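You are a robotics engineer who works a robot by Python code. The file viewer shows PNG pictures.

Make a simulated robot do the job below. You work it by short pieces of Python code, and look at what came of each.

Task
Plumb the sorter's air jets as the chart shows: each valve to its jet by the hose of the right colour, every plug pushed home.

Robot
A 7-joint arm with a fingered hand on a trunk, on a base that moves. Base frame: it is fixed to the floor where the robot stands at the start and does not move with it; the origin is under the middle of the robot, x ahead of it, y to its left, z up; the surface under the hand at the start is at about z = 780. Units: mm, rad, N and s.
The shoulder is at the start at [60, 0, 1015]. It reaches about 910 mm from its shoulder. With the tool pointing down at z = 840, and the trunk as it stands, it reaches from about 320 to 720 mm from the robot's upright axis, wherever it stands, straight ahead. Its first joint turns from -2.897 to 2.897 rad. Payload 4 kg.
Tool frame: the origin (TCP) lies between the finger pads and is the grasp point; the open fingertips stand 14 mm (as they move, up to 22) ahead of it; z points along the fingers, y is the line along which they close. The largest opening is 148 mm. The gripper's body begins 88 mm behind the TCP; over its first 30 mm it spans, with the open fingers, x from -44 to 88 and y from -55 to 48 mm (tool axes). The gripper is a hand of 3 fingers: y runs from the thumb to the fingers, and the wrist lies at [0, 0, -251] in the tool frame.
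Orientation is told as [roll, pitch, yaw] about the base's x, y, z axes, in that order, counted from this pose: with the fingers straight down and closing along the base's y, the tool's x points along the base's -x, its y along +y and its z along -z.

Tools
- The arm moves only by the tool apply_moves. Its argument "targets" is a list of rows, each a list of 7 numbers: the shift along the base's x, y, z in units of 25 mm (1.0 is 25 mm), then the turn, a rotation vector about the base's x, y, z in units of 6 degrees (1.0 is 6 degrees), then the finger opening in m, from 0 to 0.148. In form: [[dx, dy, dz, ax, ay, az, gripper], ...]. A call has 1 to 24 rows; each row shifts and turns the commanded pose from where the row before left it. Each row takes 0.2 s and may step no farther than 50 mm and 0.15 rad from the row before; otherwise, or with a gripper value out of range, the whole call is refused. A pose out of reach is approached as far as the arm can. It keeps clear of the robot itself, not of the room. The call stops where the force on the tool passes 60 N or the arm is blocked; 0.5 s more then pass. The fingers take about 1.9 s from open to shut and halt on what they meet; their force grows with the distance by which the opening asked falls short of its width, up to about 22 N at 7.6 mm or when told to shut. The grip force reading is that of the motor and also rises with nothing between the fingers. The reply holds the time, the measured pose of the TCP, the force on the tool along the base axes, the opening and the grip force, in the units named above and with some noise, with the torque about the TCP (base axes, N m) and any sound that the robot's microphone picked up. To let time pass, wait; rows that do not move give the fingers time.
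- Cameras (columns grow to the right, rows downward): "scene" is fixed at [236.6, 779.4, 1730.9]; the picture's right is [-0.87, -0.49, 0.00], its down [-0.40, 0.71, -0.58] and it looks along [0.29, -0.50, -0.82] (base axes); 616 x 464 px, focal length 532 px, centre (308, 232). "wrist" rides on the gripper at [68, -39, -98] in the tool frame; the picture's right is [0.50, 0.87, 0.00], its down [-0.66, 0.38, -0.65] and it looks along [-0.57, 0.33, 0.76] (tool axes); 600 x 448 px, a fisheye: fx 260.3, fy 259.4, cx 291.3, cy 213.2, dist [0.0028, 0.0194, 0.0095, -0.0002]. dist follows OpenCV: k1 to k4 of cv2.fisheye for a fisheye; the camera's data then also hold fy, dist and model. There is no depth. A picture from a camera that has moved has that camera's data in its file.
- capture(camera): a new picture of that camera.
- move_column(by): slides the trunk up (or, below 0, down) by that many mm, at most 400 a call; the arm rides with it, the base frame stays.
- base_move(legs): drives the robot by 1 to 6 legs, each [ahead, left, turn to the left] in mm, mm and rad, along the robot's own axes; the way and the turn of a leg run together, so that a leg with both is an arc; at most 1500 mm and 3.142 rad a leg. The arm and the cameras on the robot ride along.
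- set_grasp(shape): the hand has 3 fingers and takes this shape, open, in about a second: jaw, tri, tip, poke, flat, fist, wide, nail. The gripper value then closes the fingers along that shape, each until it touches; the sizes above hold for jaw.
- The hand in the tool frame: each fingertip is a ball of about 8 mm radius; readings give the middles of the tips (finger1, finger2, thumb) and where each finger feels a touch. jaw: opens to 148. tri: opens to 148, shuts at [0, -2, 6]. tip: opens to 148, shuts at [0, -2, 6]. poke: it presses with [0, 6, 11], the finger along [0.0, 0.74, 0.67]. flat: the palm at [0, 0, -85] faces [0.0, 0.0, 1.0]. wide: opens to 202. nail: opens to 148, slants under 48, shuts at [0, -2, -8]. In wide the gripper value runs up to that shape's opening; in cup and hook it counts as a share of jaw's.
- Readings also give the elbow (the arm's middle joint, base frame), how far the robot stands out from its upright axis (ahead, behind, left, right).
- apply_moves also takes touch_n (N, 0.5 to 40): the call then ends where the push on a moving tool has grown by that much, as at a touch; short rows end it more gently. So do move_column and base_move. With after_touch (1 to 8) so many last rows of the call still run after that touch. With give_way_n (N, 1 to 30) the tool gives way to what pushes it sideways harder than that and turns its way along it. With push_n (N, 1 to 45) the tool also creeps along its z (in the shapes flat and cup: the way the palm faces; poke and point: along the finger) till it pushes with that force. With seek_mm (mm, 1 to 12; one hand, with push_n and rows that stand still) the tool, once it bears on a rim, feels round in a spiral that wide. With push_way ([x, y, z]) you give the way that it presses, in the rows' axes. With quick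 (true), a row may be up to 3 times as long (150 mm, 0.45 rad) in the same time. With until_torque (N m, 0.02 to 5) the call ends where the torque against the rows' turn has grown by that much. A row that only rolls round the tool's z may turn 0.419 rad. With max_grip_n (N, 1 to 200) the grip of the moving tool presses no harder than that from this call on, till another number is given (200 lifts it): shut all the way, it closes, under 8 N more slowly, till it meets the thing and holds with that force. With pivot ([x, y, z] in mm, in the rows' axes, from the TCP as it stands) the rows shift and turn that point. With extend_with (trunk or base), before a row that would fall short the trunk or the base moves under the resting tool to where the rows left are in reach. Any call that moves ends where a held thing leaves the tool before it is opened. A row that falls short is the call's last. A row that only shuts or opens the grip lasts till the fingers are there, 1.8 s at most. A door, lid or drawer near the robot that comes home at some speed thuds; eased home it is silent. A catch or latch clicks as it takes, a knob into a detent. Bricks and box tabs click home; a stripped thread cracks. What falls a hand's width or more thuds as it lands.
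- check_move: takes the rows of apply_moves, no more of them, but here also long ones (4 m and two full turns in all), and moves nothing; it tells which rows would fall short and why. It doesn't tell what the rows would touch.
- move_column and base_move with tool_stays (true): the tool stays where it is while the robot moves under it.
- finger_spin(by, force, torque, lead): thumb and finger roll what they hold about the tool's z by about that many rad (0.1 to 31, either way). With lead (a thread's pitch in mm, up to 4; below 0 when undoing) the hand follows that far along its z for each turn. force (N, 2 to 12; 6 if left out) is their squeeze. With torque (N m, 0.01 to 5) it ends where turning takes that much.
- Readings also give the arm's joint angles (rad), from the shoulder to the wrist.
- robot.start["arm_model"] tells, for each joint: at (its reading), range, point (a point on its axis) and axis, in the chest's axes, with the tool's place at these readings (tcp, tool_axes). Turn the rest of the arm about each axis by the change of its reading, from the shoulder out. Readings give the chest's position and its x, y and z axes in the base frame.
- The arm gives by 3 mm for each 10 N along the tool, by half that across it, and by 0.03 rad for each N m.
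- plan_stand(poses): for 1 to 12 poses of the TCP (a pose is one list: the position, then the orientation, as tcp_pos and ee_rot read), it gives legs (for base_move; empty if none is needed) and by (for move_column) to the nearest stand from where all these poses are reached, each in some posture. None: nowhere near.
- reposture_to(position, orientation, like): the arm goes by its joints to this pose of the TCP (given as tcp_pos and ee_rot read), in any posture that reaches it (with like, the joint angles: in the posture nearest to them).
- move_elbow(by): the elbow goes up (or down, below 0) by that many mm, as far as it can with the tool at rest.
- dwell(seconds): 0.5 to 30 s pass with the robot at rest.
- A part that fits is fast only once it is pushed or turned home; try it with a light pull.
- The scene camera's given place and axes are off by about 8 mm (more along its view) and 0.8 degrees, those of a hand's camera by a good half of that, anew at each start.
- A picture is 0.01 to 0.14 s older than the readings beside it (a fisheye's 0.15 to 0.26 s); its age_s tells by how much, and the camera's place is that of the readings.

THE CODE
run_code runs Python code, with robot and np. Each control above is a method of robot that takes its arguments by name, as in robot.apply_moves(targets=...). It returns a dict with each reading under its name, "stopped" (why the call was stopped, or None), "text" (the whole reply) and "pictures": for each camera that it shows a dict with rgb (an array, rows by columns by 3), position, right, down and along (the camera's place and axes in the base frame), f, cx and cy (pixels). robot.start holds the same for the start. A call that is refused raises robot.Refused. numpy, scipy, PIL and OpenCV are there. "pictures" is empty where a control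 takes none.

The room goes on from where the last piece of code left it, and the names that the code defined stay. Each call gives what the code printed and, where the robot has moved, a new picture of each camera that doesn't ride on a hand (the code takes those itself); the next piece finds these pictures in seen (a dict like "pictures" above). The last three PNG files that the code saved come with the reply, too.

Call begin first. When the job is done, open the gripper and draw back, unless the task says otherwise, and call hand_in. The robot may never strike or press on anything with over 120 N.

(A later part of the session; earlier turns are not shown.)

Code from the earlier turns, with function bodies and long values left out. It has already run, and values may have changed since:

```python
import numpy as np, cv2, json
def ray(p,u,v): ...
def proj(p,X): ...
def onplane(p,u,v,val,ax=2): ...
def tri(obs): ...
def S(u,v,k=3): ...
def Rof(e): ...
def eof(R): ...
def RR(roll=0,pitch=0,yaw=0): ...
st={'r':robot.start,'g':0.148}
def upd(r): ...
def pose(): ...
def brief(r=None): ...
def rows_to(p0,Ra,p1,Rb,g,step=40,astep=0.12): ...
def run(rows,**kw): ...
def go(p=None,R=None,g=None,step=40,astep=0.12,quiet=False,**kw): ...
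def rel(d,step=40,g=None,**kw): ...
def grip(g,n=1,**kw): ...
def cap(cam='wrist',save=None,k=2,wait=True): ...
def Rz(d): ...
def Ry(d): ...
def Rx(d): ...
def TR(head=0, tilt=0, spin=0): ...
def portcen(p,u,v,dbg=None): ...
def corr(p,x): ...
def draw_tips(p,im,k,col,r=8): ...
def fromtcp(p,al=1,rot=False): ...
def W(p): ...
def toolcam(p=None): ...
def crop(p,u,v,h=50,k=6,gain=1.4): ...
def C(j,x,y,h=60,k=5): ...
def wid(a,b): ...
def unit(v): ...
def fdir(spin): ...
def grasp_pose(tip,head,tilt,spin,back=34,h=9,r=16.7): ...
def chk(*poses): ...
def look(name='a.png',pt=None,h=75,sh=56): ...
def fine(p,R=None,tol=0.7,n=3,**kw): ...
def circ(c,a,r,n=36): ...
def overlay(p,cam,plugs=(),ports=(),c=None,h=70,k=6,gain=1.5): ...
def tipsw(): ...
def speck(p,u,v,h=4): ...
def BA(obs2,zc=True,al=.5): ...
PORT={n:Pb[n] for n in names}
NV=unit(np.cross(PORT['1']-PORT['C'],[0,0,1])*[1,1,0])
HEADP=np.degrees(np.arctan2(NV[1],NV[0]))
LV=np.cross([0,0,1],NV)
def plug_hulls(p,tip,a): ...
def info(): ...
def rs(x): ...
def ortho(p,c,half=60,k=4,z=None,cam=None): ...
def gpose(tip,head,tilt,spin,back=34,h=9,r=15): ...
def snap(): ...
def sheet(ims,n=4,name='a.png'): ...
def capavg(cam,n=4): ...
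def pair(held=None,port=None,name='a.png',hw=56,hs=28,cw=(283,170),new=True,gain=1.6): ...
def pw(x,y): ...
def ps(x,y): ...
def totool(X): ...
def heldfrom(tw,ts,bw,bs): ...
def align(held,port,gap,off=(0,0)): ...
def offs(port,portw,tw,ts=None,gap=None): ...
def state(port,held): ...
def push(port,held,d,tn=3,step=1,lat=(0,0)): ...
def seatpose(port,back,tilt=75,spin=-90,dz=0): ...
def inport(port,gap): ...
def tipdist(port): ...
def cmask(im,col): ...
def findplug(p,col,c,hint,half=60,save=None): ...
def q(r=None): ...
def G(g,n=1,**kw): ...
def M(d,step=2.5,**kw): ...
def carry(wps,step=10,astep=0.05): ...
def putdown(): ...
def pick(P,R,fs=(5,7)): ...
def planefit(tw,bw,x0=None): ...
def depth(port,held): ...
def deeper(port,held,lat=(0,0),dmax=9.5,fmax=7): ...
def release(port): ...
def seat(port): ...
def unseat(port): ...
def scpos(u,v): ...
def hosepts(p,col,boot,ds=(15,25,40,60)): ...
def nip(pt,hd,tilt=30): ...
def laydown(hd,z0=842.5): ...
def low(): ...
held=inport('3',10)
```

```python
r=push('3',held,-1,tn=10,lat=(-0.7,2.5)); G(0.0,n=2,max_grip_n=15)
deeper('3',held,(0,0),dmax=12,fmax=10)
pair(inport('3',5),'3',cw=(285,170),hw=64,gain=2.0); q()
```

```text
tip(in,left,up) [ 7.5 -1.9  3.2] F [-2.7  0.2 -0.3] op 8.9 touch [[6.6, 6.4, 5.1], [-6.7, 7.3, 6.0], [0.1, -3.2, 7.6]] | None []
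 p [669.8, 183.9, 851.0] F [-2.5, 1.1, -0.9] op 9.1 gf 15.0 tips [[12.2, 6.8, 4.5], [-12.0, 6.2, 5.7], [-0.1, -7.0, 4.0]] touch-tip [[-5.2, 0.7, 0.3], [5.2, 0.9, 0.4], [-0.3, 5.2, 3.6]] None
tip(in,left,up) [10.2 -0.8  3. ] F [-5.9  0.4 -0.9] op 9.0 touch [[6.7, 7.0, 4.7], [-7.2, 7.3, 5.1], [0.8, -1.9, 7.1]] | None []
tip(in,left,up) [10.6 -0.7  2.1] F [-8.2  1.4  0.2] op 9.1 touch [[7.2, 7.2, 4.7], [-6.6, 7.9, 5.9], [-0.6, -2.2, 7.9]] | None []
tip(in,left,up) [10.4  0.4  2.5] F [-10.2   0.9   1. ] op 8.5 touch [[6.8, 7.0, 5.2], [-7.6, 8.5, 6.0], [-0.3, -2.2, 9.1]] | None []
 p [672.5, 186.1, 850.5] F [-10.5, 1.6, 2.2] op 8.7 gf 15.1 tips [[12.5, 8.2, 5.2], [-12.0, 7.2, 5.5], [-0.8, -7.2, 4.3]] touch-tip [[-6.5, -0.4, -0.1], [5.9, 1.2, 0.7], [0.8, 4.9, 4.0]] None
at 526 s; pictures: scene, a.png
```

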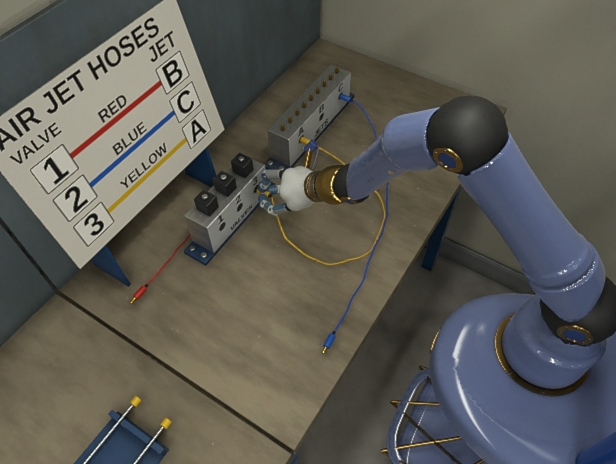

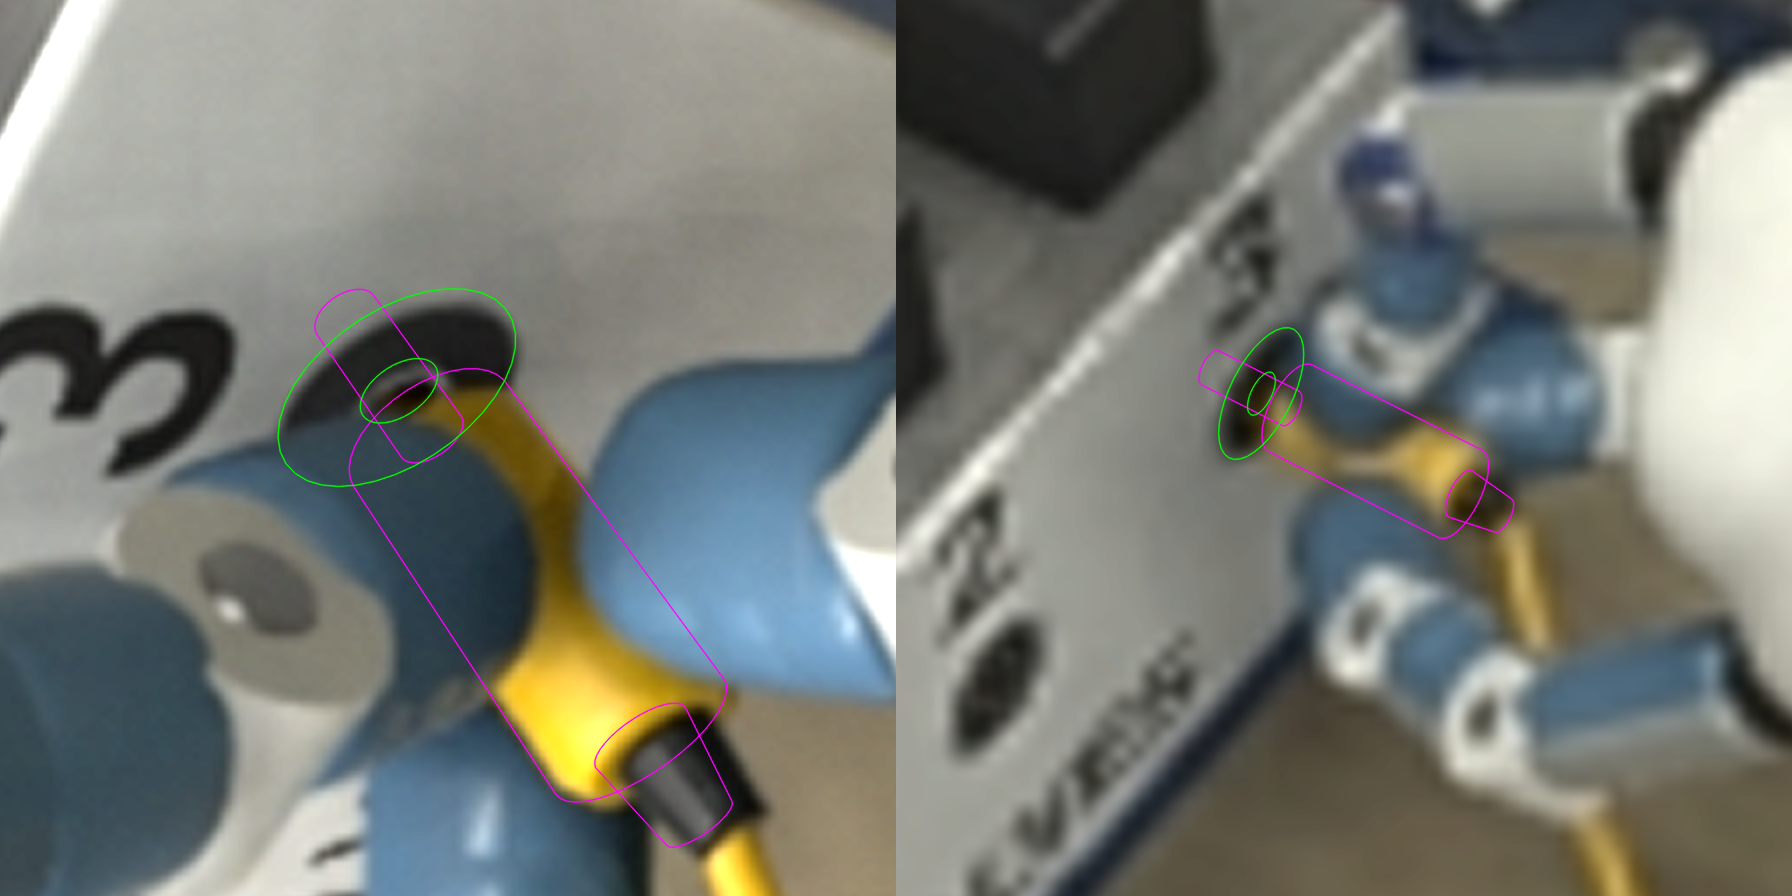

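```python
release('3')
P,R=seatpose('3',49,60,dz=0); chk((P,R),seatpose('3',35,60))
go(P,R,step=4,astep=0.04); print(P,st['r']['joint angles']); tipdist('3')
pair(inport('3',5),'3',cw=(285,175),hw=74,gain=1.8,hs=37)
```

```text
p [672.1, 186.0, 850.8] F [-4.5, 1.1, -0.2] op 8.7 gf 15.3 tips [[12.5, 8.2, 5.2], [-12.8, 7.3, 5.9], [-0.8, -7.2, 4.3]] touch-tip [[-5.8, -0.4, 0.0], [5.3, 0.6, 0.8], [1.1, 5.7, 3.6]] None
 p [672.1, 185.9, 850.5] F [-0.8, 0.6, -0.4] op 21.0 gf 0.2 tips [[17.3, 10.4, 5.9], [-16.1, 9.0, 6.4], [1.0, -18.6, 6.6]] touch-tip None None
 p [663.9, 186.1, 851.2] F [-0.6, -0.4, 0.9] op 21.9 gf 0.1 tips [[16.2, 8.4, 5.8], [-16.1, 9.0, 6.4], [0.1, -18.6, 6.3]] touch-tip None None
 p [663.9, 186.0, 850.9] F [0.4, 0.3, -0.4] op 28.1 gf 0.0 tips [[18.4, 10.8, 5.6], [-19.4, 11.4, 5.6], [-0.4, -23.0, 4.8]] touch-tip None None
 p [657.3, 185.6, 850.1] F [0.3, 0.2, 0.3] op 28.0 gf 0.1 tips [[18.4, 10.8, 5.6], [-19.4, 11.4, 5.6], [-0.4, -23.0, 4.8]] touch-tip None None
2 rows: every row is in reach
fingertips at the last pose, as now bent (base frame): [[660.0, 167.0, 833.0], [662.0, 205.0, 833.0], [678.0, 185.0, 862.0]]
t 532.1 p [648.3, 187.3, 844.7] e [-59.6   0.1  86.9] F [-0.7, -0.5, 0.4] T [-0.01, 0.0, -0.03] op 28.0 gf 0.1 stop None
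[646.2 187.2 845. ] [-0.171, 0.695, -0.389, 2.142, 2.859, 0.744, 0.384]
tips(in,left,up) [-46.9   0.2  -0.4] F [-0.7 -0.5  0.4] op 28.0 touch [] | None []
at 533 s; pictures: scene, a.png
```

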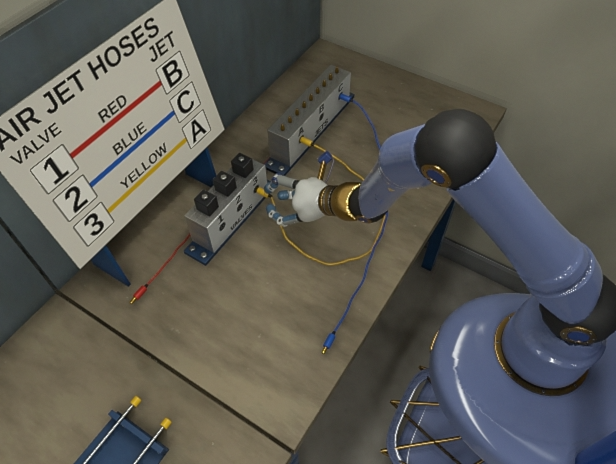

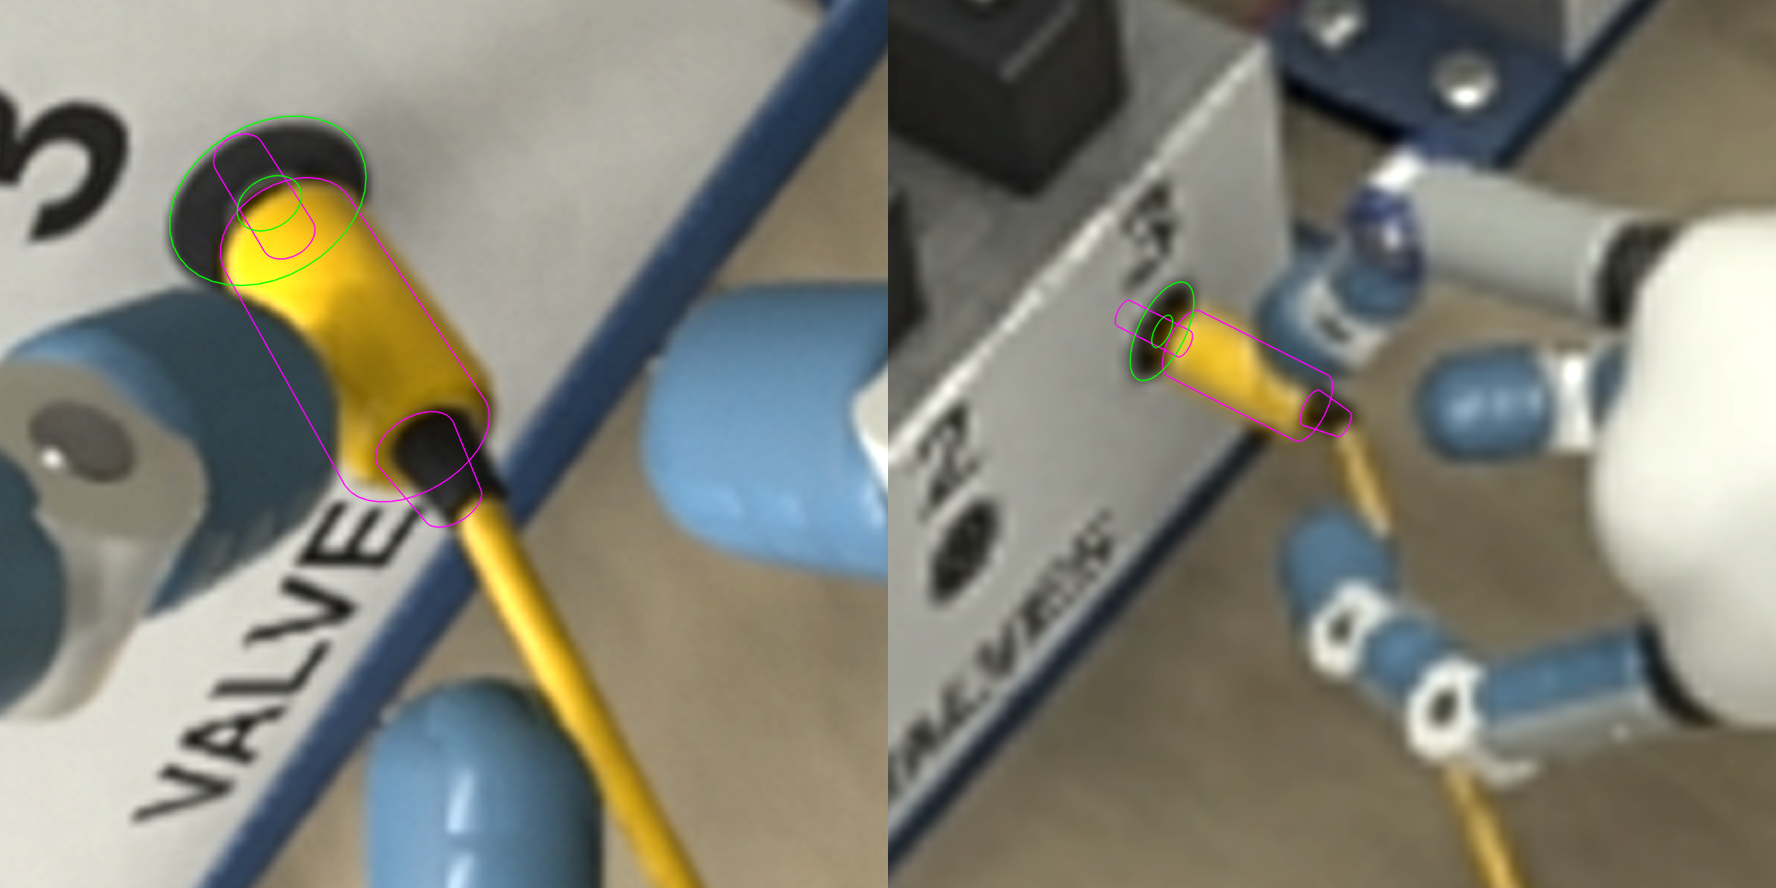

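```python
M(-NV*3,step=2); seat('3')
pair(inport('3',0),'3',cw=(285,175),hw=74,gain=1.8,hs=37)
```

```text
p [644.3, 187.7, 843.7] F [-0.2, 0.3, -0.7] op 28.0 gf 0.0 tips [[18.4, 10.8, 5.6], [-19.4, 11.4, 5.6], [-0.4, -23.0, 4.8]] touch-tip None None
 p [643.9, 187.4, 844.2] F [-1.2, -0.3, 1.0] op 0.4 gf 3.8 tips [[5.8, 4.2, 9.0], [-7.3, 4.9, 9.1], [0.1, -7.7, 7.8]] touch-tip None None
 p [644.1, 187.4, 844.0] F [-1.0, 0.6, 0.5] op 0.4 gf 3.8 tips [[5.0, 4.0, 8.1], [-6.5, 4.2, 9.3], [-0.8, -7.0, 7.1]] touch-tip None None
tips(in,left,up) [-51.1   0.   -1.1] F [-1.   0.5  0.5] op 0.4 touch [] | None []
tips(in,left,up) [-50.3  -0.2   0.4] F [-2.1 -0.4  1.4] op 0.4 touch [] | None []
tips(in,left,up) [-48.4  -0.5   0.9] F [-3.2  0.9  1.2] op 0.4 touch [] | None []
tips(in,left,up) [-48.3   0.2   2.1] F [-5.9  1.1  2.5] op 0.4 touch [None, None, [-45.1, 0.5, 0.8]] | None []
tips(in,left,up) [-47.1  -0.4   0.8] F [-10.    0.    2.4] op 0.4 touch [[-43.5, -2.5, -2.2], None, [-42.5, -0.7, -0.6]] | None []
tips(in,left,up) [-46.8  -0.9   0.9] F [-12.1   0.9   2.7] op 0.4 touch [[-43.1, -3.0, -2.9], None, [-42.8, -0.9, -0.9]] | None []
tips(in,left,up) [-46.6  -0.8   1.6] F [-15.7   1.    2.9] op 0.4 touch [[-42.6, -2.8, -2.4], None, [-43.1, -0.5, -0.2]] | None []
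tips(in,left,up) [-46.   -1.3   1.8] F [-19.6   0.1   3.1] op 0.4 touch [[-42.4, -3.3, -4.2], [-43.5, 1.0, -2.9], [-42.9, -1.5, 0.0]] | None []
tips(in,left,up) [-45.6  -0.8   1.6] F [-24.2   0.6   2.1] op 0.4 touch [[-42.1, -2.8, -4.3], [-42.0, 1.0, -5.0], [-42.5, -1.8, -1.4]] | None []
tips(in,left,up) [-45.2  -0.8   1.5] F [-27.6   1.5   4.6] op 0.4 touch [[-41.4, -3.1, -4.3], [-41.9, 1.6, -5.8], [-41.6, -1.7, -2.5]] | None []
snapped False
at 543 s; pictures: scene, a.png
```

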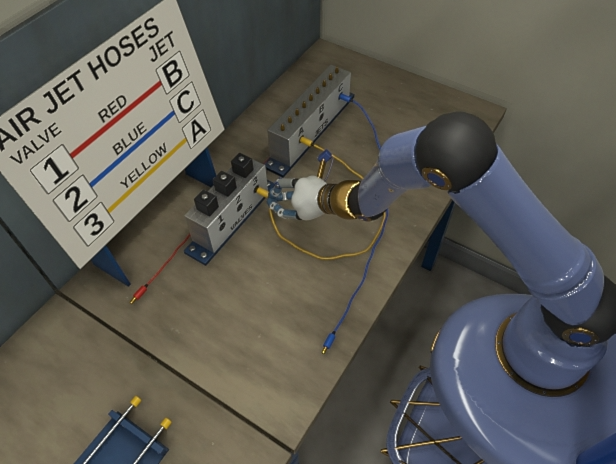

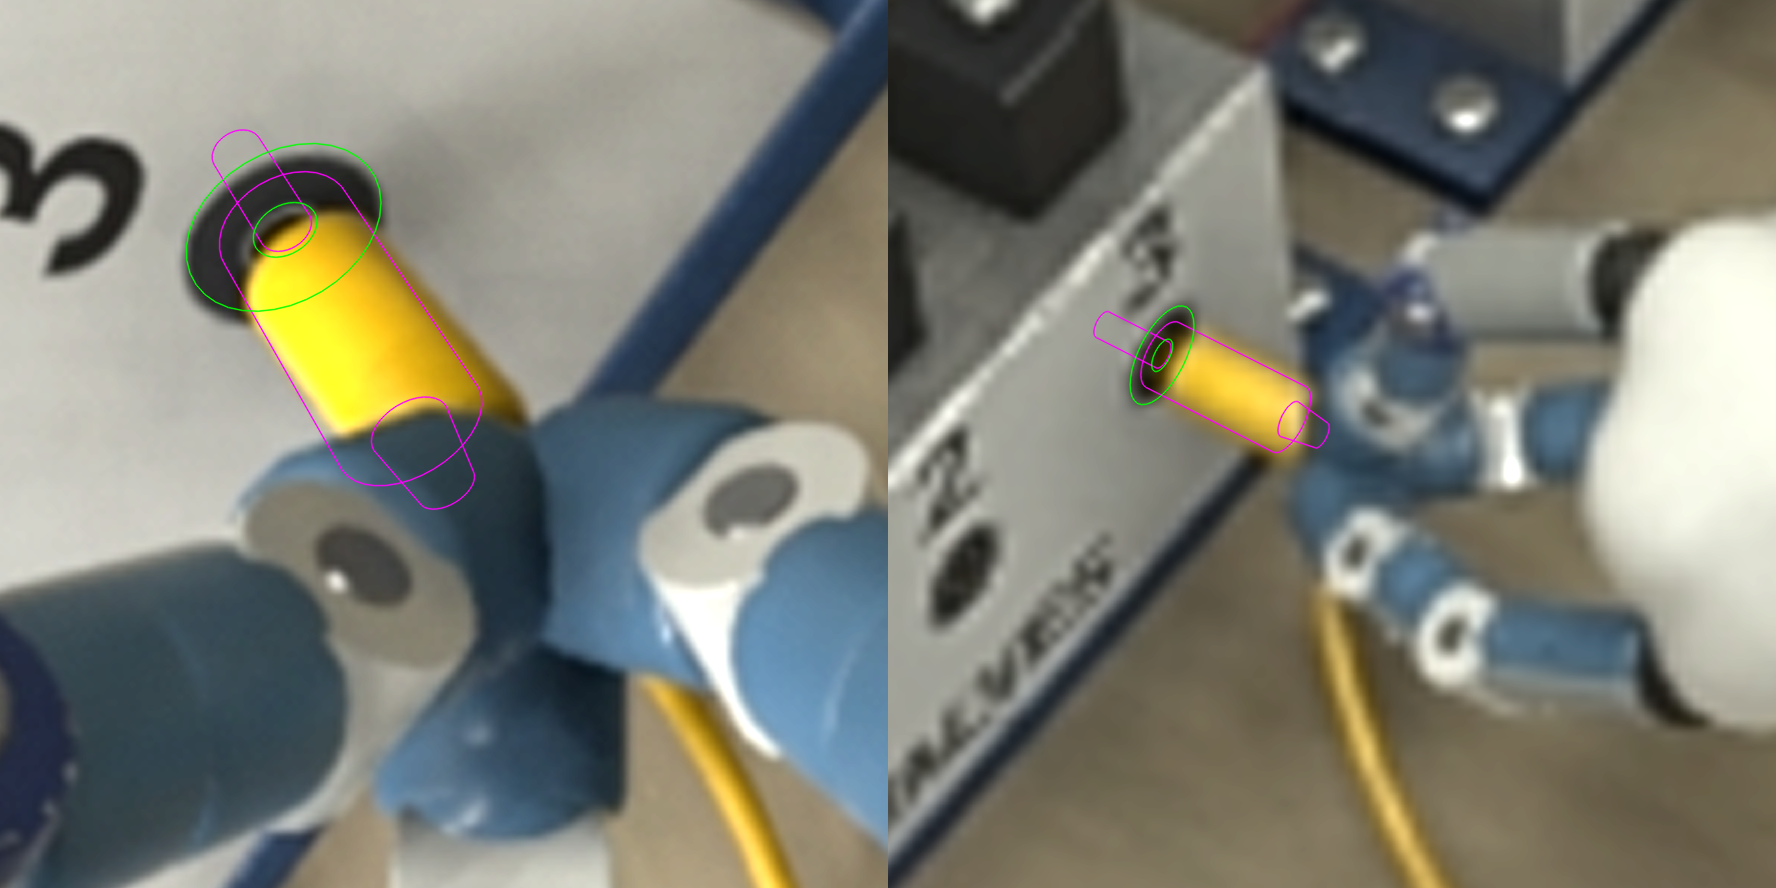

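```python
def step(d,lat=(0,0),port='3'):
    r=run(rows_to(np.zeros(3),np.eye(3),NV*d+LV*lat[0]+[0,0,lat[1]],np.eye(3),st['g'],1)); f=tipdist(port); return f,'snap' in r['text']
step(-4); step(0,(0.5,2)); step(0,(0,1.5))
for i in range(5):
    F=np.array(st['r']['wrist_force']); f,sn=step(1.5,(np.clip(F@LV*.3,-.5,.5),np.clip(F[2]*.3,-.7,.7)))
    if f<-27: break
```

```text
tips(in,left,up) [-45.6  -0.6   1.6] F [-20.1   2.4   2.7] op 0.4 touch [[-41.9, -2.9, -3.8], [-43.5, 1.2, -4.5], [-42.3, -0.6, -1.5]] | None []
tips(in,left,up) [-44.4  -1.    2.6] F [-18.5   0.4   1. ] op 0.4 touch [[-40.8, -3.4, -2.8], [-42.1, 0.6, -3.7], None] | None []
tips(in,left,up) [-44.9  -0.7   3.7] F [-18.8   0.8   1.2] op 0.4 touch [[-41.2, -2.9, -2.0], [-42.0, 1.3, -2.3], None] | None []
tips(in,left,up) [-44.4  -0.5   3.7] F [-20.6  -0.2   1. ] op 0.4 touch [[-41.4, -2.8, -1.6], [-42.4, 2.4, -1.8], None] | None []
tips(in,left,up) [-40.2  -0.5   4.5] F [-17.    0.5   0.6] op 0.4 touch [[-36.5, -2.5, -0.3], [-38.3, 1.9, -1.9], None] | None ['heard: snap']
tips(in,left,up) [-40.   -0.6   4.9] F [-20.    0.8   0.5] op 0.4 touch [[-36.7, -2.4, -1.3], [-37.6, 1.4, -1.1], None] | None []
tips(in,left,up) [-39.8   0.3   4.5] F [-22.7  -0.2  -0.4] op 0.4 touch [[-36.3, -1.9, -2.3], [-37.6, 2.5, -1.8], None] | None []
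tips(in,left,up) [-39.4   0.1   4.6] F [-24.    1.1   2.3] op 0.4 touch [[-36.1, -2.0, -1.6], [-36.7, 3.4, -2.0], None] | None []
at 548 s; pictures: scene
```

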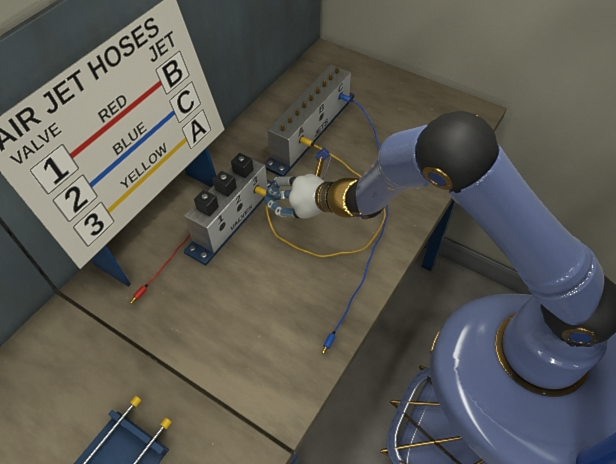

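```python
step(1.5); step(1.5); unseat('3')
```

```text
tips(in,left,up) [-40.1  -0.3   5. ] F [-28.    0.9   2.4] op 0.4 touch [[-37.2, -3.5, -1.0], [-36.9, 3.0, -1.7], [-39.1, -0.3, 2.6]] | None []
tips(in,left,up) [-39.8  -0.4   5.1] F [-30.4   2.4   2.6] op 0.4 touch [[-36.8, -2.8, -2.4], [-37.2, 2.2, -2.2], [-38.1, -1.8, 2.2]] | None []
tips(in,left,up) [-40.8   0.5   6.3] F [-6.1  0.1 -0.4] op 0.4 touch [] | None []
 p [652.7, 187.2, 850.3] F [-0.4, 0.3, -0.3] op 33.3 gf 0.0 tips [[21.2, 11.8, 5.2], [-22.1, 12.1, 5.7], [-0.1, -24.4, 5.5]] touch-tip None None
t 554.3 p [651.4, 187.6, 874.6] e [-42.2   0.2  87. ] F [1.1, -0.3, -0.4] T [0.03, 0.02, -0.01] op 33.3 gf 0.1 stop None
at 555 s; pictures: scene, a.png
```

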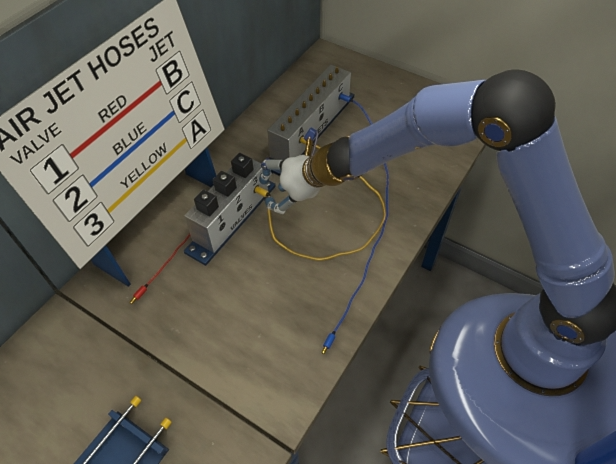

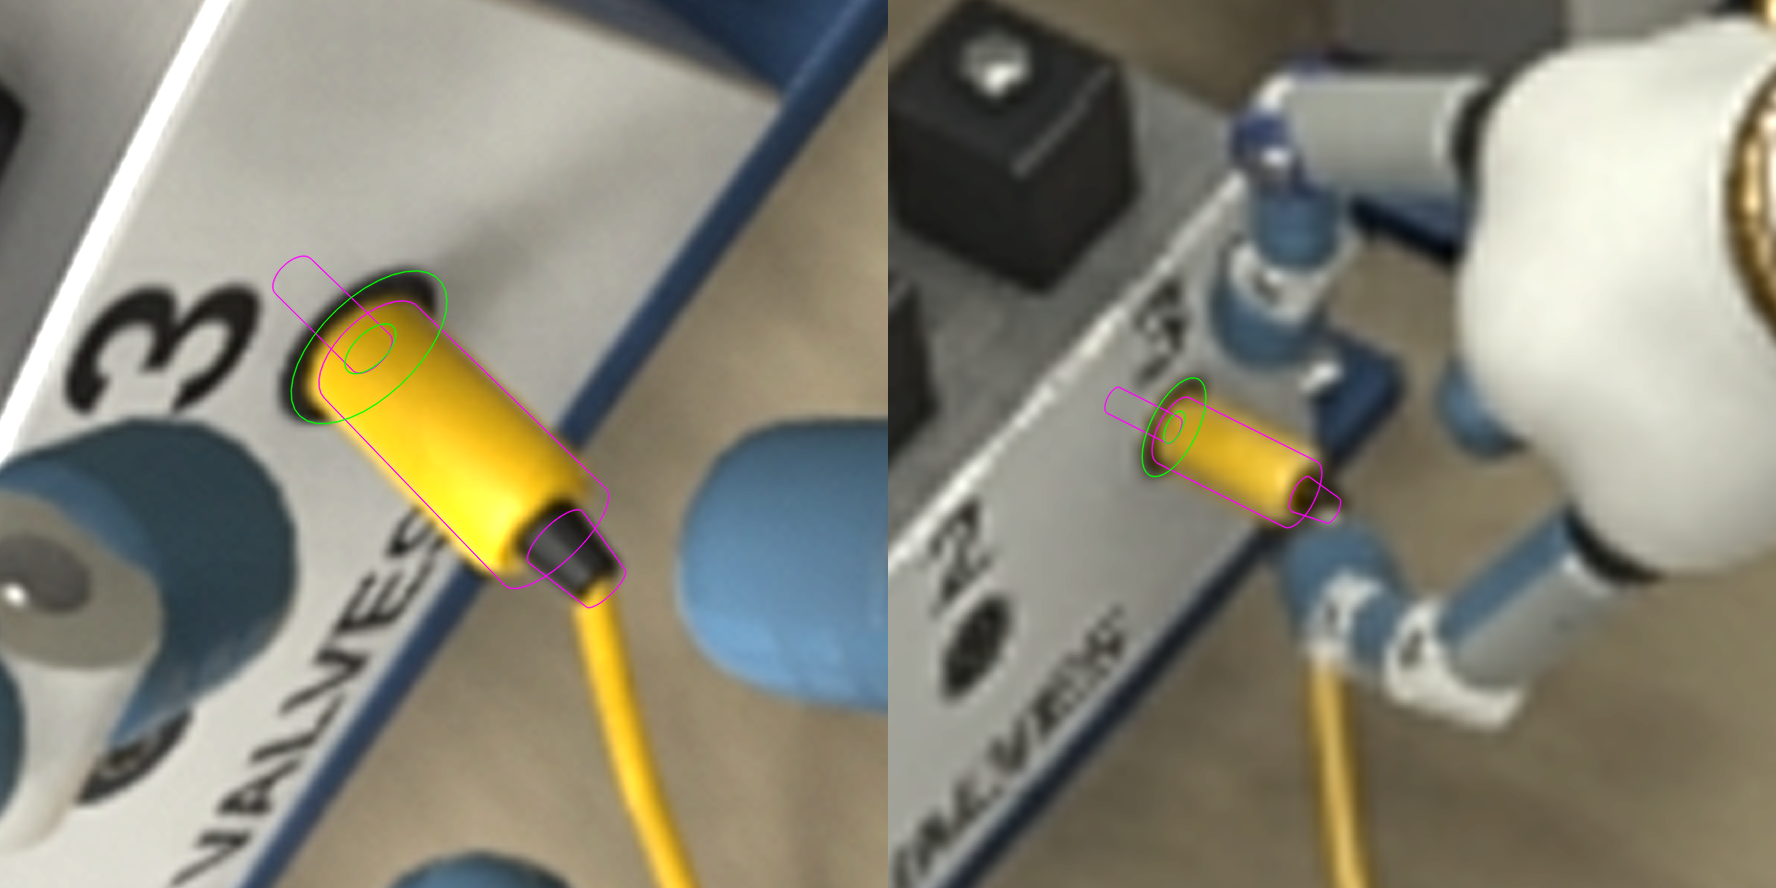

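```python
go(pose()[0]+[-35,0,45],quiet=True)
wp=[([520,330,900],TR(50,32,-90)),([402,400,842],TR(90,33,-90))]; chk(*wp)
for p_,R_ in wp: go(p_,R_,g=0.06)
print(st['r']['joint angles'],st['r']['elbow'])
a=cap(save='b.png',k=1); tip,ax,head=findplug(a,'b',[398,400],95,save='a.png')
```

```text
4 rows: every row is in reach
fingertips at the last pose, as now bent (base frame): [[422.0, 394.0, 831.0], [379.0, 394.0, 831.0], [401.0, 425.0, 851.0]]
t 557.7 p [517.9, 330.7, 899.5] e [-31.9   0.2 140. ] F [0.1, -0.7, -0.1] T [0.03, 0.01, -0.01] op 60.0 gf 0.1 stop None
t 559.3 p [402.3, 399.9, 842.6] e [ -32.7    0.2 -179.9] F [0.4, 0.2, 0.1] T [-0.05, 0.01, 0.0] op 60.0 gf 0.0 stop None
[1.089, 1.164, 1.482, 2.274, 2.187, -0.754, -0.648] [235.5, 6.4, 1150.3]
plug tip [402.8 425.8 786.9] head 91.6 edge off -0.23
at 560 s; pictures: scene, b.png, a.png
```

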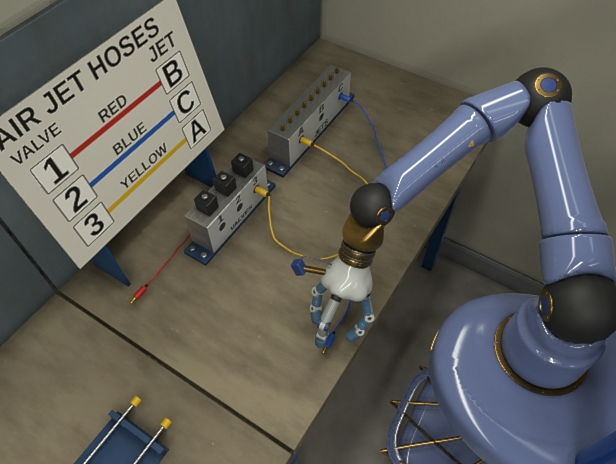

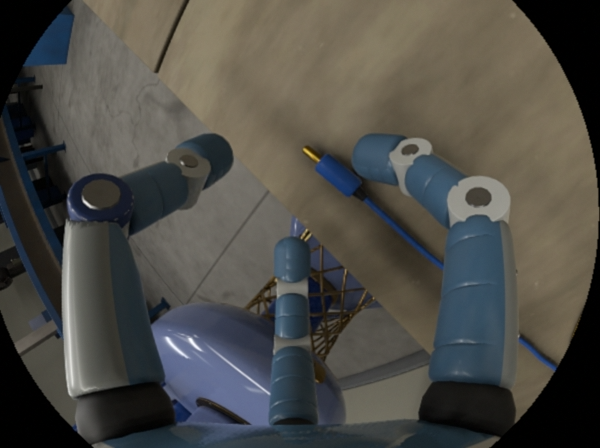

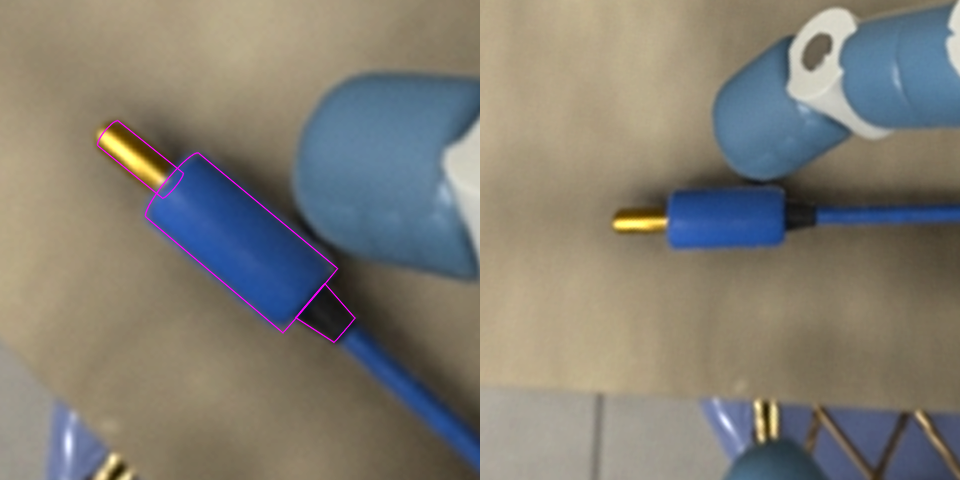

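```python
def pick(P,R,fs=(4,),press=11):
    ims=[]
    G(0.026,n=2); go(P+[0,0,7],R,step=4,quiet=True); M([0,0,-13],step=1.5,touch_n=2.5)
    G(0.020,n=2); G(0.020,n=6,push_n=press,push_way=[0,0,-1]); ims.append(snap())
    G(0.0,n=1,max_grip_n=3); G(0.0,n=2); ims.append(snap())
    M([0,0,7]); M([0,0,13]); ims.append(snap())
    for f in fs: G(0.0,n=3,max_grip_n=f)
    ims.append(snap()); sheet(ims)
P,R=gpose(tip,head,50,-90,back=35)
wps=[([500,385,820],TR(72,50,-90)),([590,335,820],TR(45,50,-90))]
chk((P,R),*wps,(PORT['2']-NV*50+[0,0,9],TR(HEADP,53,-90)),seatpose('2',49,60),seatpose('2',35,60))
G(0.034); go(P+[0,0,22],R,step=10); print(P,st['r']['joint angles'])
pick(P,R); low()
```

```text
7 rows: every row is in reach
fingertips at the last pose, as now bent (base frame): [[658.0, 214.0, 825.0], [662.0, 280.0, 825.0], [688.0, 245.0, 875.0]]
 p [402.8, 399.7, 842.8] F [0.8, -0.4, -0.1] op 34.5 gf 0.1 tips [[21.7, 12.2, 5.7], [-21.4, 12.5, 4.5], [0.3, -25.0, 5.9]] touch-tip None None
t 562.5 p [403.9, 391.7, 820.8] e [ -50.5   -0.2 -178.5] F [-0.1, 0.8, 0.9] T [0.02, 0.0, 0.02] op 34.3 gf 0.0 stop None
[403.8 391.1 798.9] [1.246, 1.51, 1.419, 2.227, 2.229, -0.768, -0.97]
 p [403.9, 391.7, 820.5] F [0.7, 0.5, 0.1] op 26.2 gf 0.1 tips [[17.8, 10.8, 6.1], [-17.1, 9.3, 5.1], [-0.4, -21.1, 5.1]] touch-tip None None
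STOPPED stopped in row 6: the force on the tool changed by as much as was asked; the commanded pose now lies on the row's line, as far along as the tool got
 p [403.8, 390.0, 800.4] F [-0.9, 0.7, 1.4] op 26.2 gf 0.1 tips [[17.8, 10.8, 6.1], [-18.0, 9.9, 5.8], [-0.4, -21.1, 5.1]] touch-tip [[3.0, 6.8, 4.3], [-3.4, 6.9, 5.4], None] stopped in row 6: the force on the tool chang
 p [403.8, 389.9, 800.0] F [-0.1, -1.1, -0.1] op 22.9 gf 4.3 tips [[12.9, 7.6, 3.7], [-13.9, 6.2, 4.7], [0.4, -14.8, 4.4]] touch-tip [[-5.5, 1.3, 1.3], [6.4, 2.7, 0.6], None] None
 p [404.5, 389.0, 793.4] F [1.3, -2.6, 6.9] op 22.0 gf 3.8 tips [[13.3, 3.1, 3.8], [-12.7, 2.4, 2.9], [0.4, -14.8, 4.4]] touch-tip [[-2.8, 3.0, 2.1], [0.6, 5.3, 3.9], None] None
 p [404.5, 389.1, 793.5] F [0.8, -2.2, 8.1] op 21.1 gf 2.5 tips [[13.3, 3.1, 3.8], [-12.5, 3.9, 3.0], [0.1, -15.8, 4.9]] touch-tip [[-3.4, 3.5, 2.1], [0.8, 3.9, 4.1], None] None
 p [404.5, 389.1, 793.5] F [1.2, -2.4, 7.5] op 21.1 gf 3.3 tips [[13.3, 3.1, 3.8], [-12.5, 3.9, 3.0], [0.1, -15.8, 4.9]] touch-tip [[-2.9, 4.1, 2.0], [0.8, 4.4, 3.9], None] None
 p [403.7, 390.4, 796.4] F [0.5, 0.3, 0.3] op 20.0 gf 3.1 tips [[12.9, 6.3, 5.5], [-14.1, 7.0, 3.8], [-0.9, -14.6, 4.7]] touch-tip [[-5.7, 2.1, 1.0], [7.2, 0.9, 0.8], None] None
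 p [404.7, 392.0, 810.9] F [0.4, 0.4, -0.5] op 18.1 gf 2.8 tips [[12.9, 6.3, 5.5], [-14.3, 7.2, 4.2], [0.4, -14.0, 5.0]] touch-tip [[-7.3, 1.3, 0.6], [6.8, 1.3, 1.4], None] None
 p [404.8, 391.9, 810.9] F [0.5, -0.3, -0.5] op 18.1 gf 4.0 tips [[12.8, 5.6, 5.0], [-13.2, 7.0, 5.5], [0.8, -13.1, 3.6]] touch-tip [[-6.4, 1.4, 1.2], [6.9, 0.1, -0.5], None] None
  contact below tip centres [ 2.1 -0.6] thumb 0
at 587 s; pictures: scene, a.png
```

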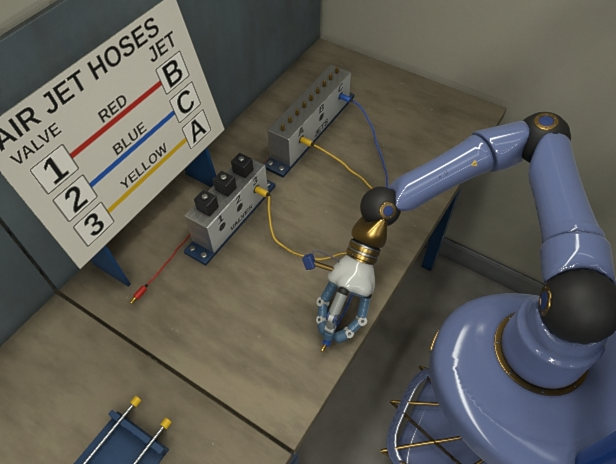

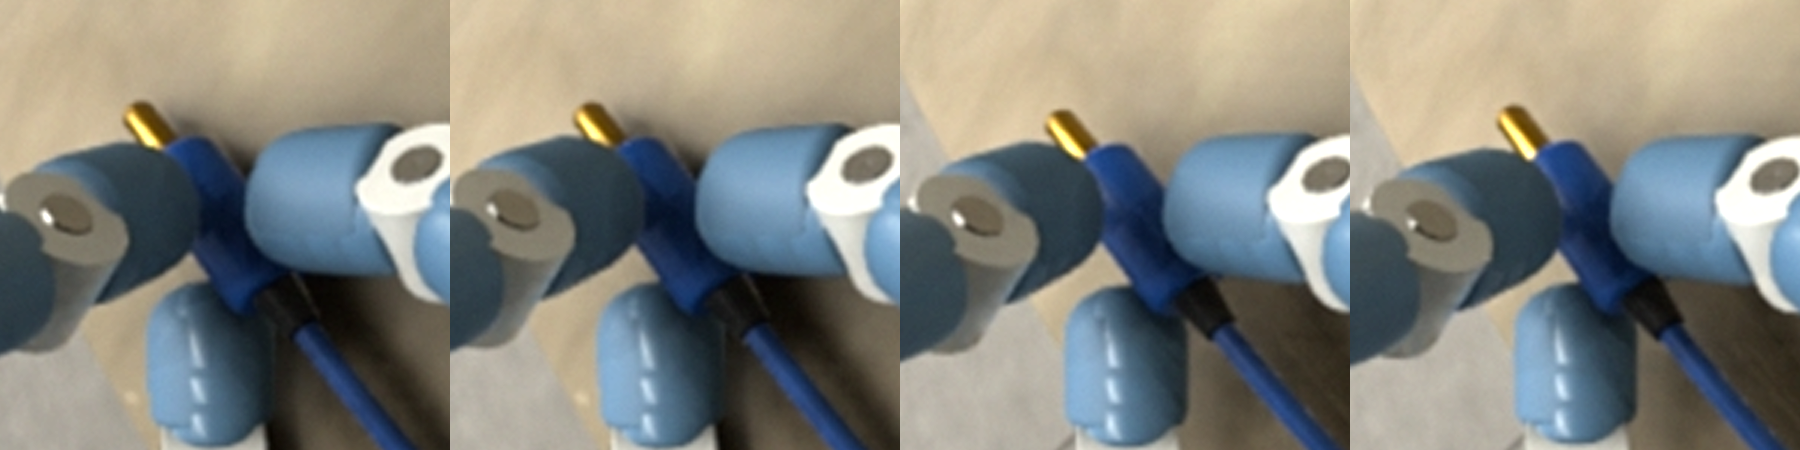

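```python
ok=carry(wps,step=14,astep=0.07); lw=low(); print(st['r']['joint angles'])
a,b=look()
```

```text
p [499.0, 382.2, 818.6] F [0.1, -0.7, 0.7] op 18.4 gf 3.9 tips [[12.8, 5.6, 5.0], [-12.7, 5.6, 5.1], [0.8, -13.1, 3.6]] touch-tip [[-5.4, 1.3, 1.0], [5.7, 0.9, 0.7], None] None
 p [590.7, 337.4, 822.0] F [-0.1, 1.1, 0.7] op 18.4 gf 3.8 tips [[12.8, 5.6, 5.0], [-12.7, 5.6, 5.1], [0.8, -13.1, 3.6]] touch-tip [[-6.8, 1.3, 1.2], [6.0, 1.5, -0.7], None] None
  contact below tip centres [2.  1.2] thumb 0
[0.925, 0.969, 0.974, 2.065, 2.105, 0.042, -0.14]
shots 166 167
at 598 s; pictures: scene, a.png
```

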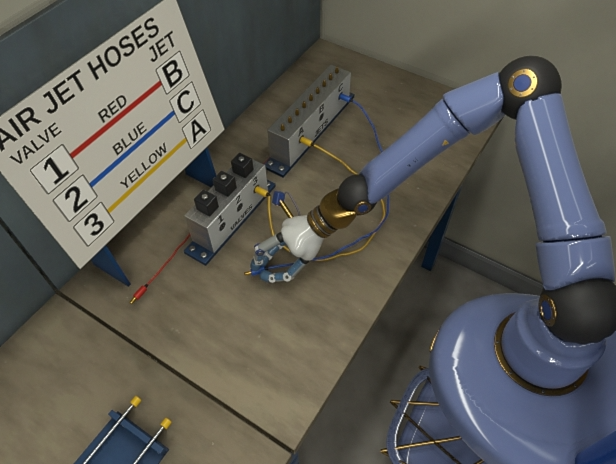

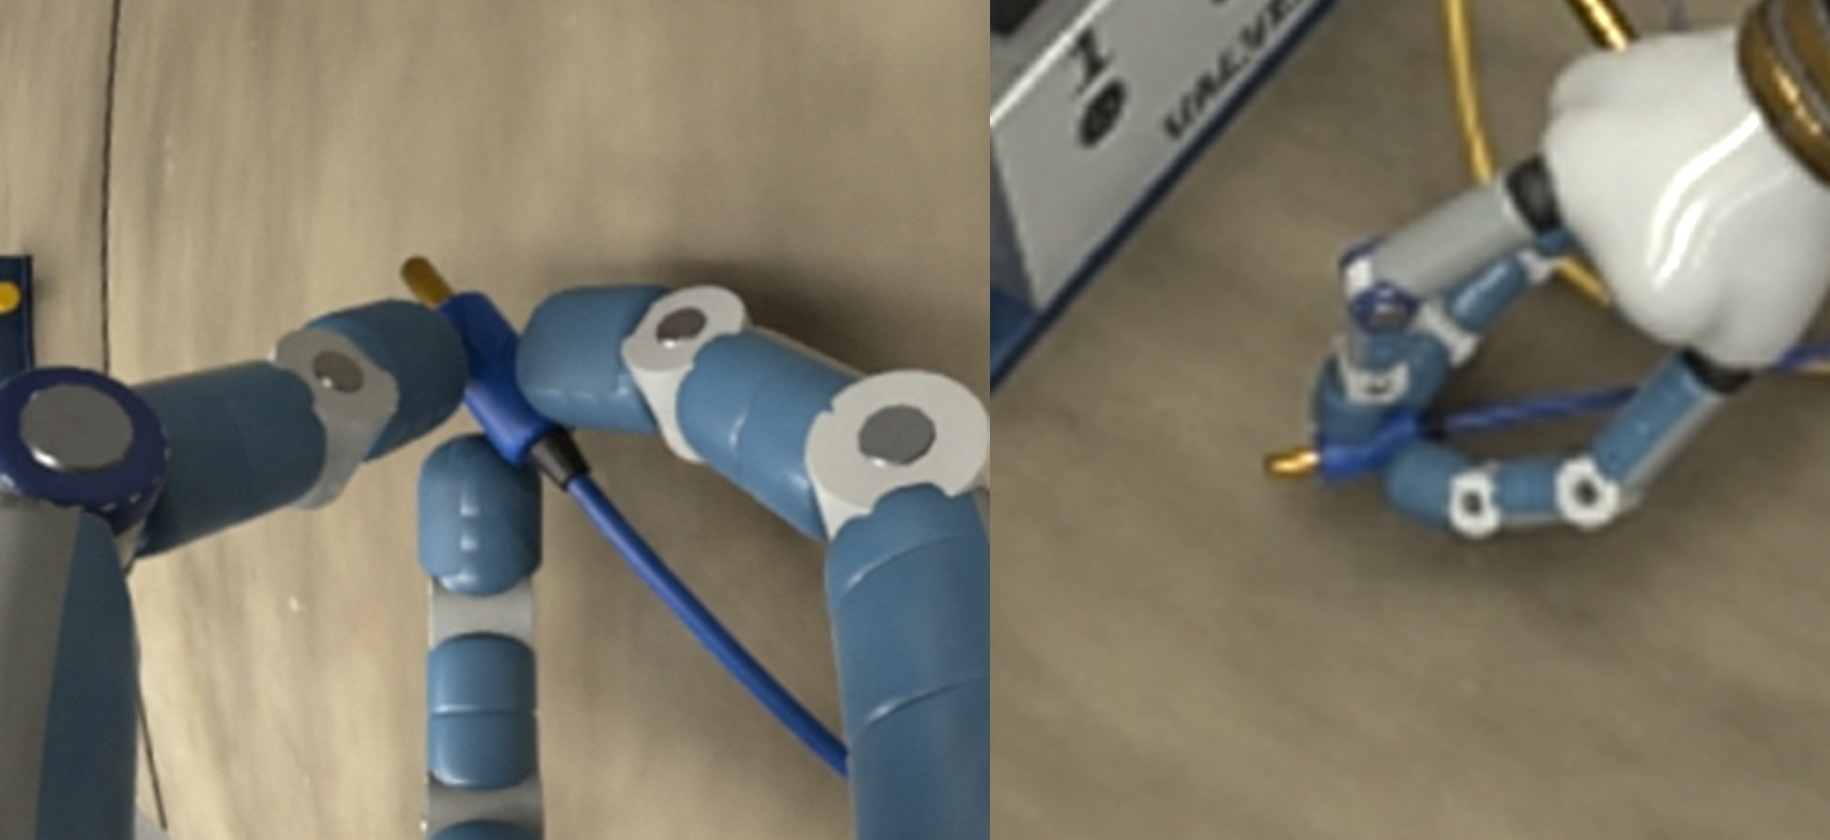

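```python
ok=carry([([622,275,838],TR(15,50,-90)),(PORT['2']-NV*54+[0,0,9],TR(HEADP,50,-90))],step=14,astep=0.07); print(st['r']['joint angles'])
pair(None,'2',cw=(285,170),hw=64)
```

```text
p [621.2, 274.5, 837.0] F [0.2, 0.1, 0.1] op 18.4 gf 4.4 tips [[12.8, 5.6, 5.0], [-12.7, 5.6, 5.1], [0.8, -13.1, 3.6]] touch-tip [[-6.5, 0.8, 0.7], [5.7, 1.0, 0.8], None] None
 p [649.2, 247.2, 852.4] F [0.7, 0.8, 0.0] op 18.4 gf 4.3 tips [[12.8, 5.6, 5.0], [-12.7, 5.6, 5.1], [0.8, -13.1, 3.6]] touch-tip [[-6.8, 1.5, 0.3], [5.3, 1.6, 0.0], None] None
[-0.34, 0.613, -0.412, 2.072, 2.85, 0.387, 0.485]
at 607 s; pictures: scene, a.png
```

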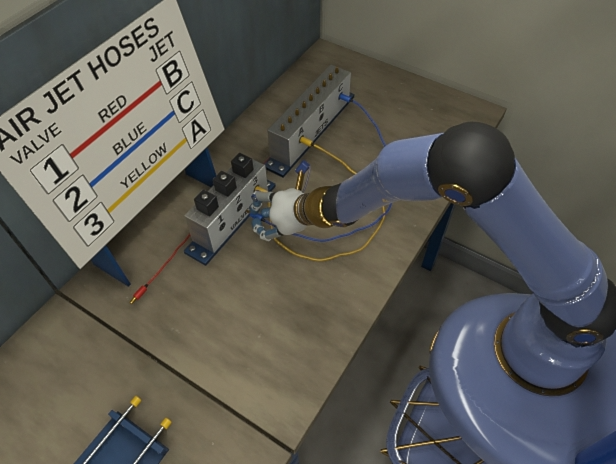

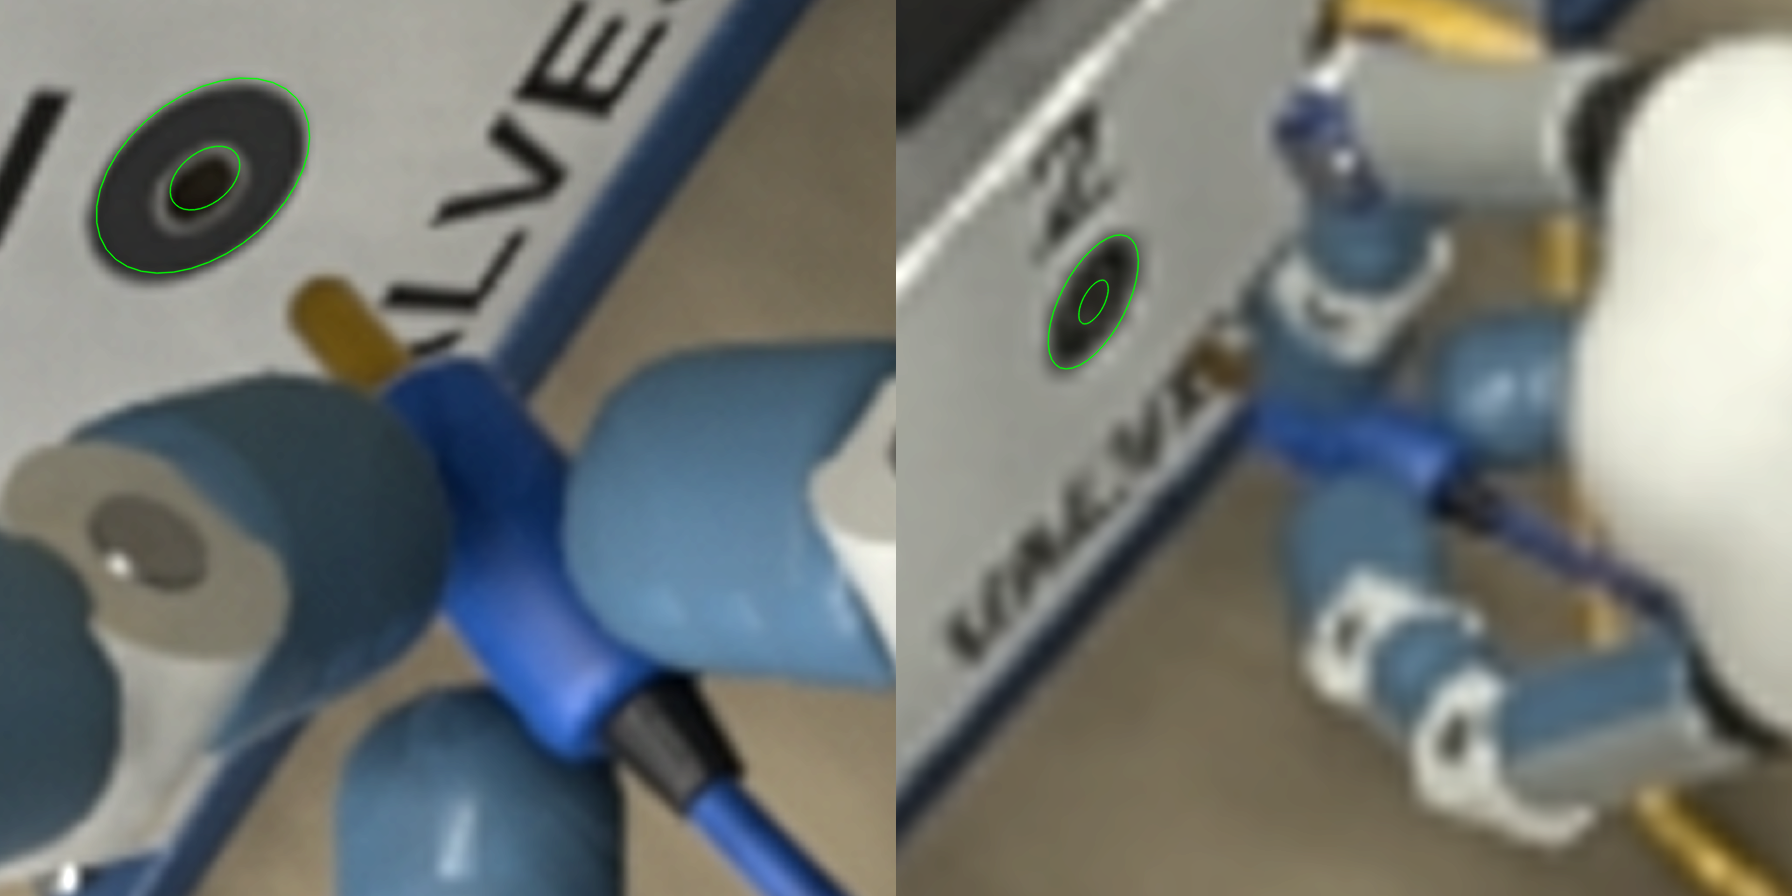

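```python
held=heldfrom((312,296),(1200,352),(716,790),(1492,514))
P,R=align(held,'2',14); go(P,R,step=4,astep=0.03)
P,R=align(held,'2',6.5); go(P,R,step=2,touch_n=3); q(); state('2',held)
pair(held,'2',cw=(285,170),hw=64)
```

```text
tip [686.  244.1 842.8] [array([0.3, 0.3]), array([-0.1, -0.1])] boot [637.7 247.7 841.8] [array([-1. , -0.7]), array([0.2, 0.1])] len 48.47493659078585
tool tip [  1.  -17.   34.1] boot [ 0.4 15.1 -2.2] axis [0.012, -0.663, 0.749] head -4.2 elev 1.2
t 609.9 p [653.1, 247.6, 851.0] e [-48.5   0.2  87.5] F [-0.9, -0.4, 0.1] T [0.01, -0.02, -0.01] op 18.4 gf 4.2 stop None
t 611.4 p [659.1, 247.1, 854.3] e [-48.5   0.2  87.6] F [0.1, -0.1, 0.0] T [0.01, 0.02, 0.01] op 18.4 gf 4.1 stop None
 p [659.1, 247.1, 854.3] F [0.1, -0.1, 0.0] op 18.4 gf 4.1 tips [[12.8, 5.6, 5.0], [-12.7, 5.6, 5.1], [0.8, -13.1, 3.6]] touch-tip [[-6.5, 1.8, 0.1], [4.9, 1.6, -0.8], None] None
tip(in,left,up) [-7.1  0.2  1.9] F [ 0.1 -0.1  0. ] op 18.4 touch [[6.3, 7.4, 5.1], [-7.8, 7.2, 4.3], None] | None []
at 615 s; pictures: scene, a.png
```

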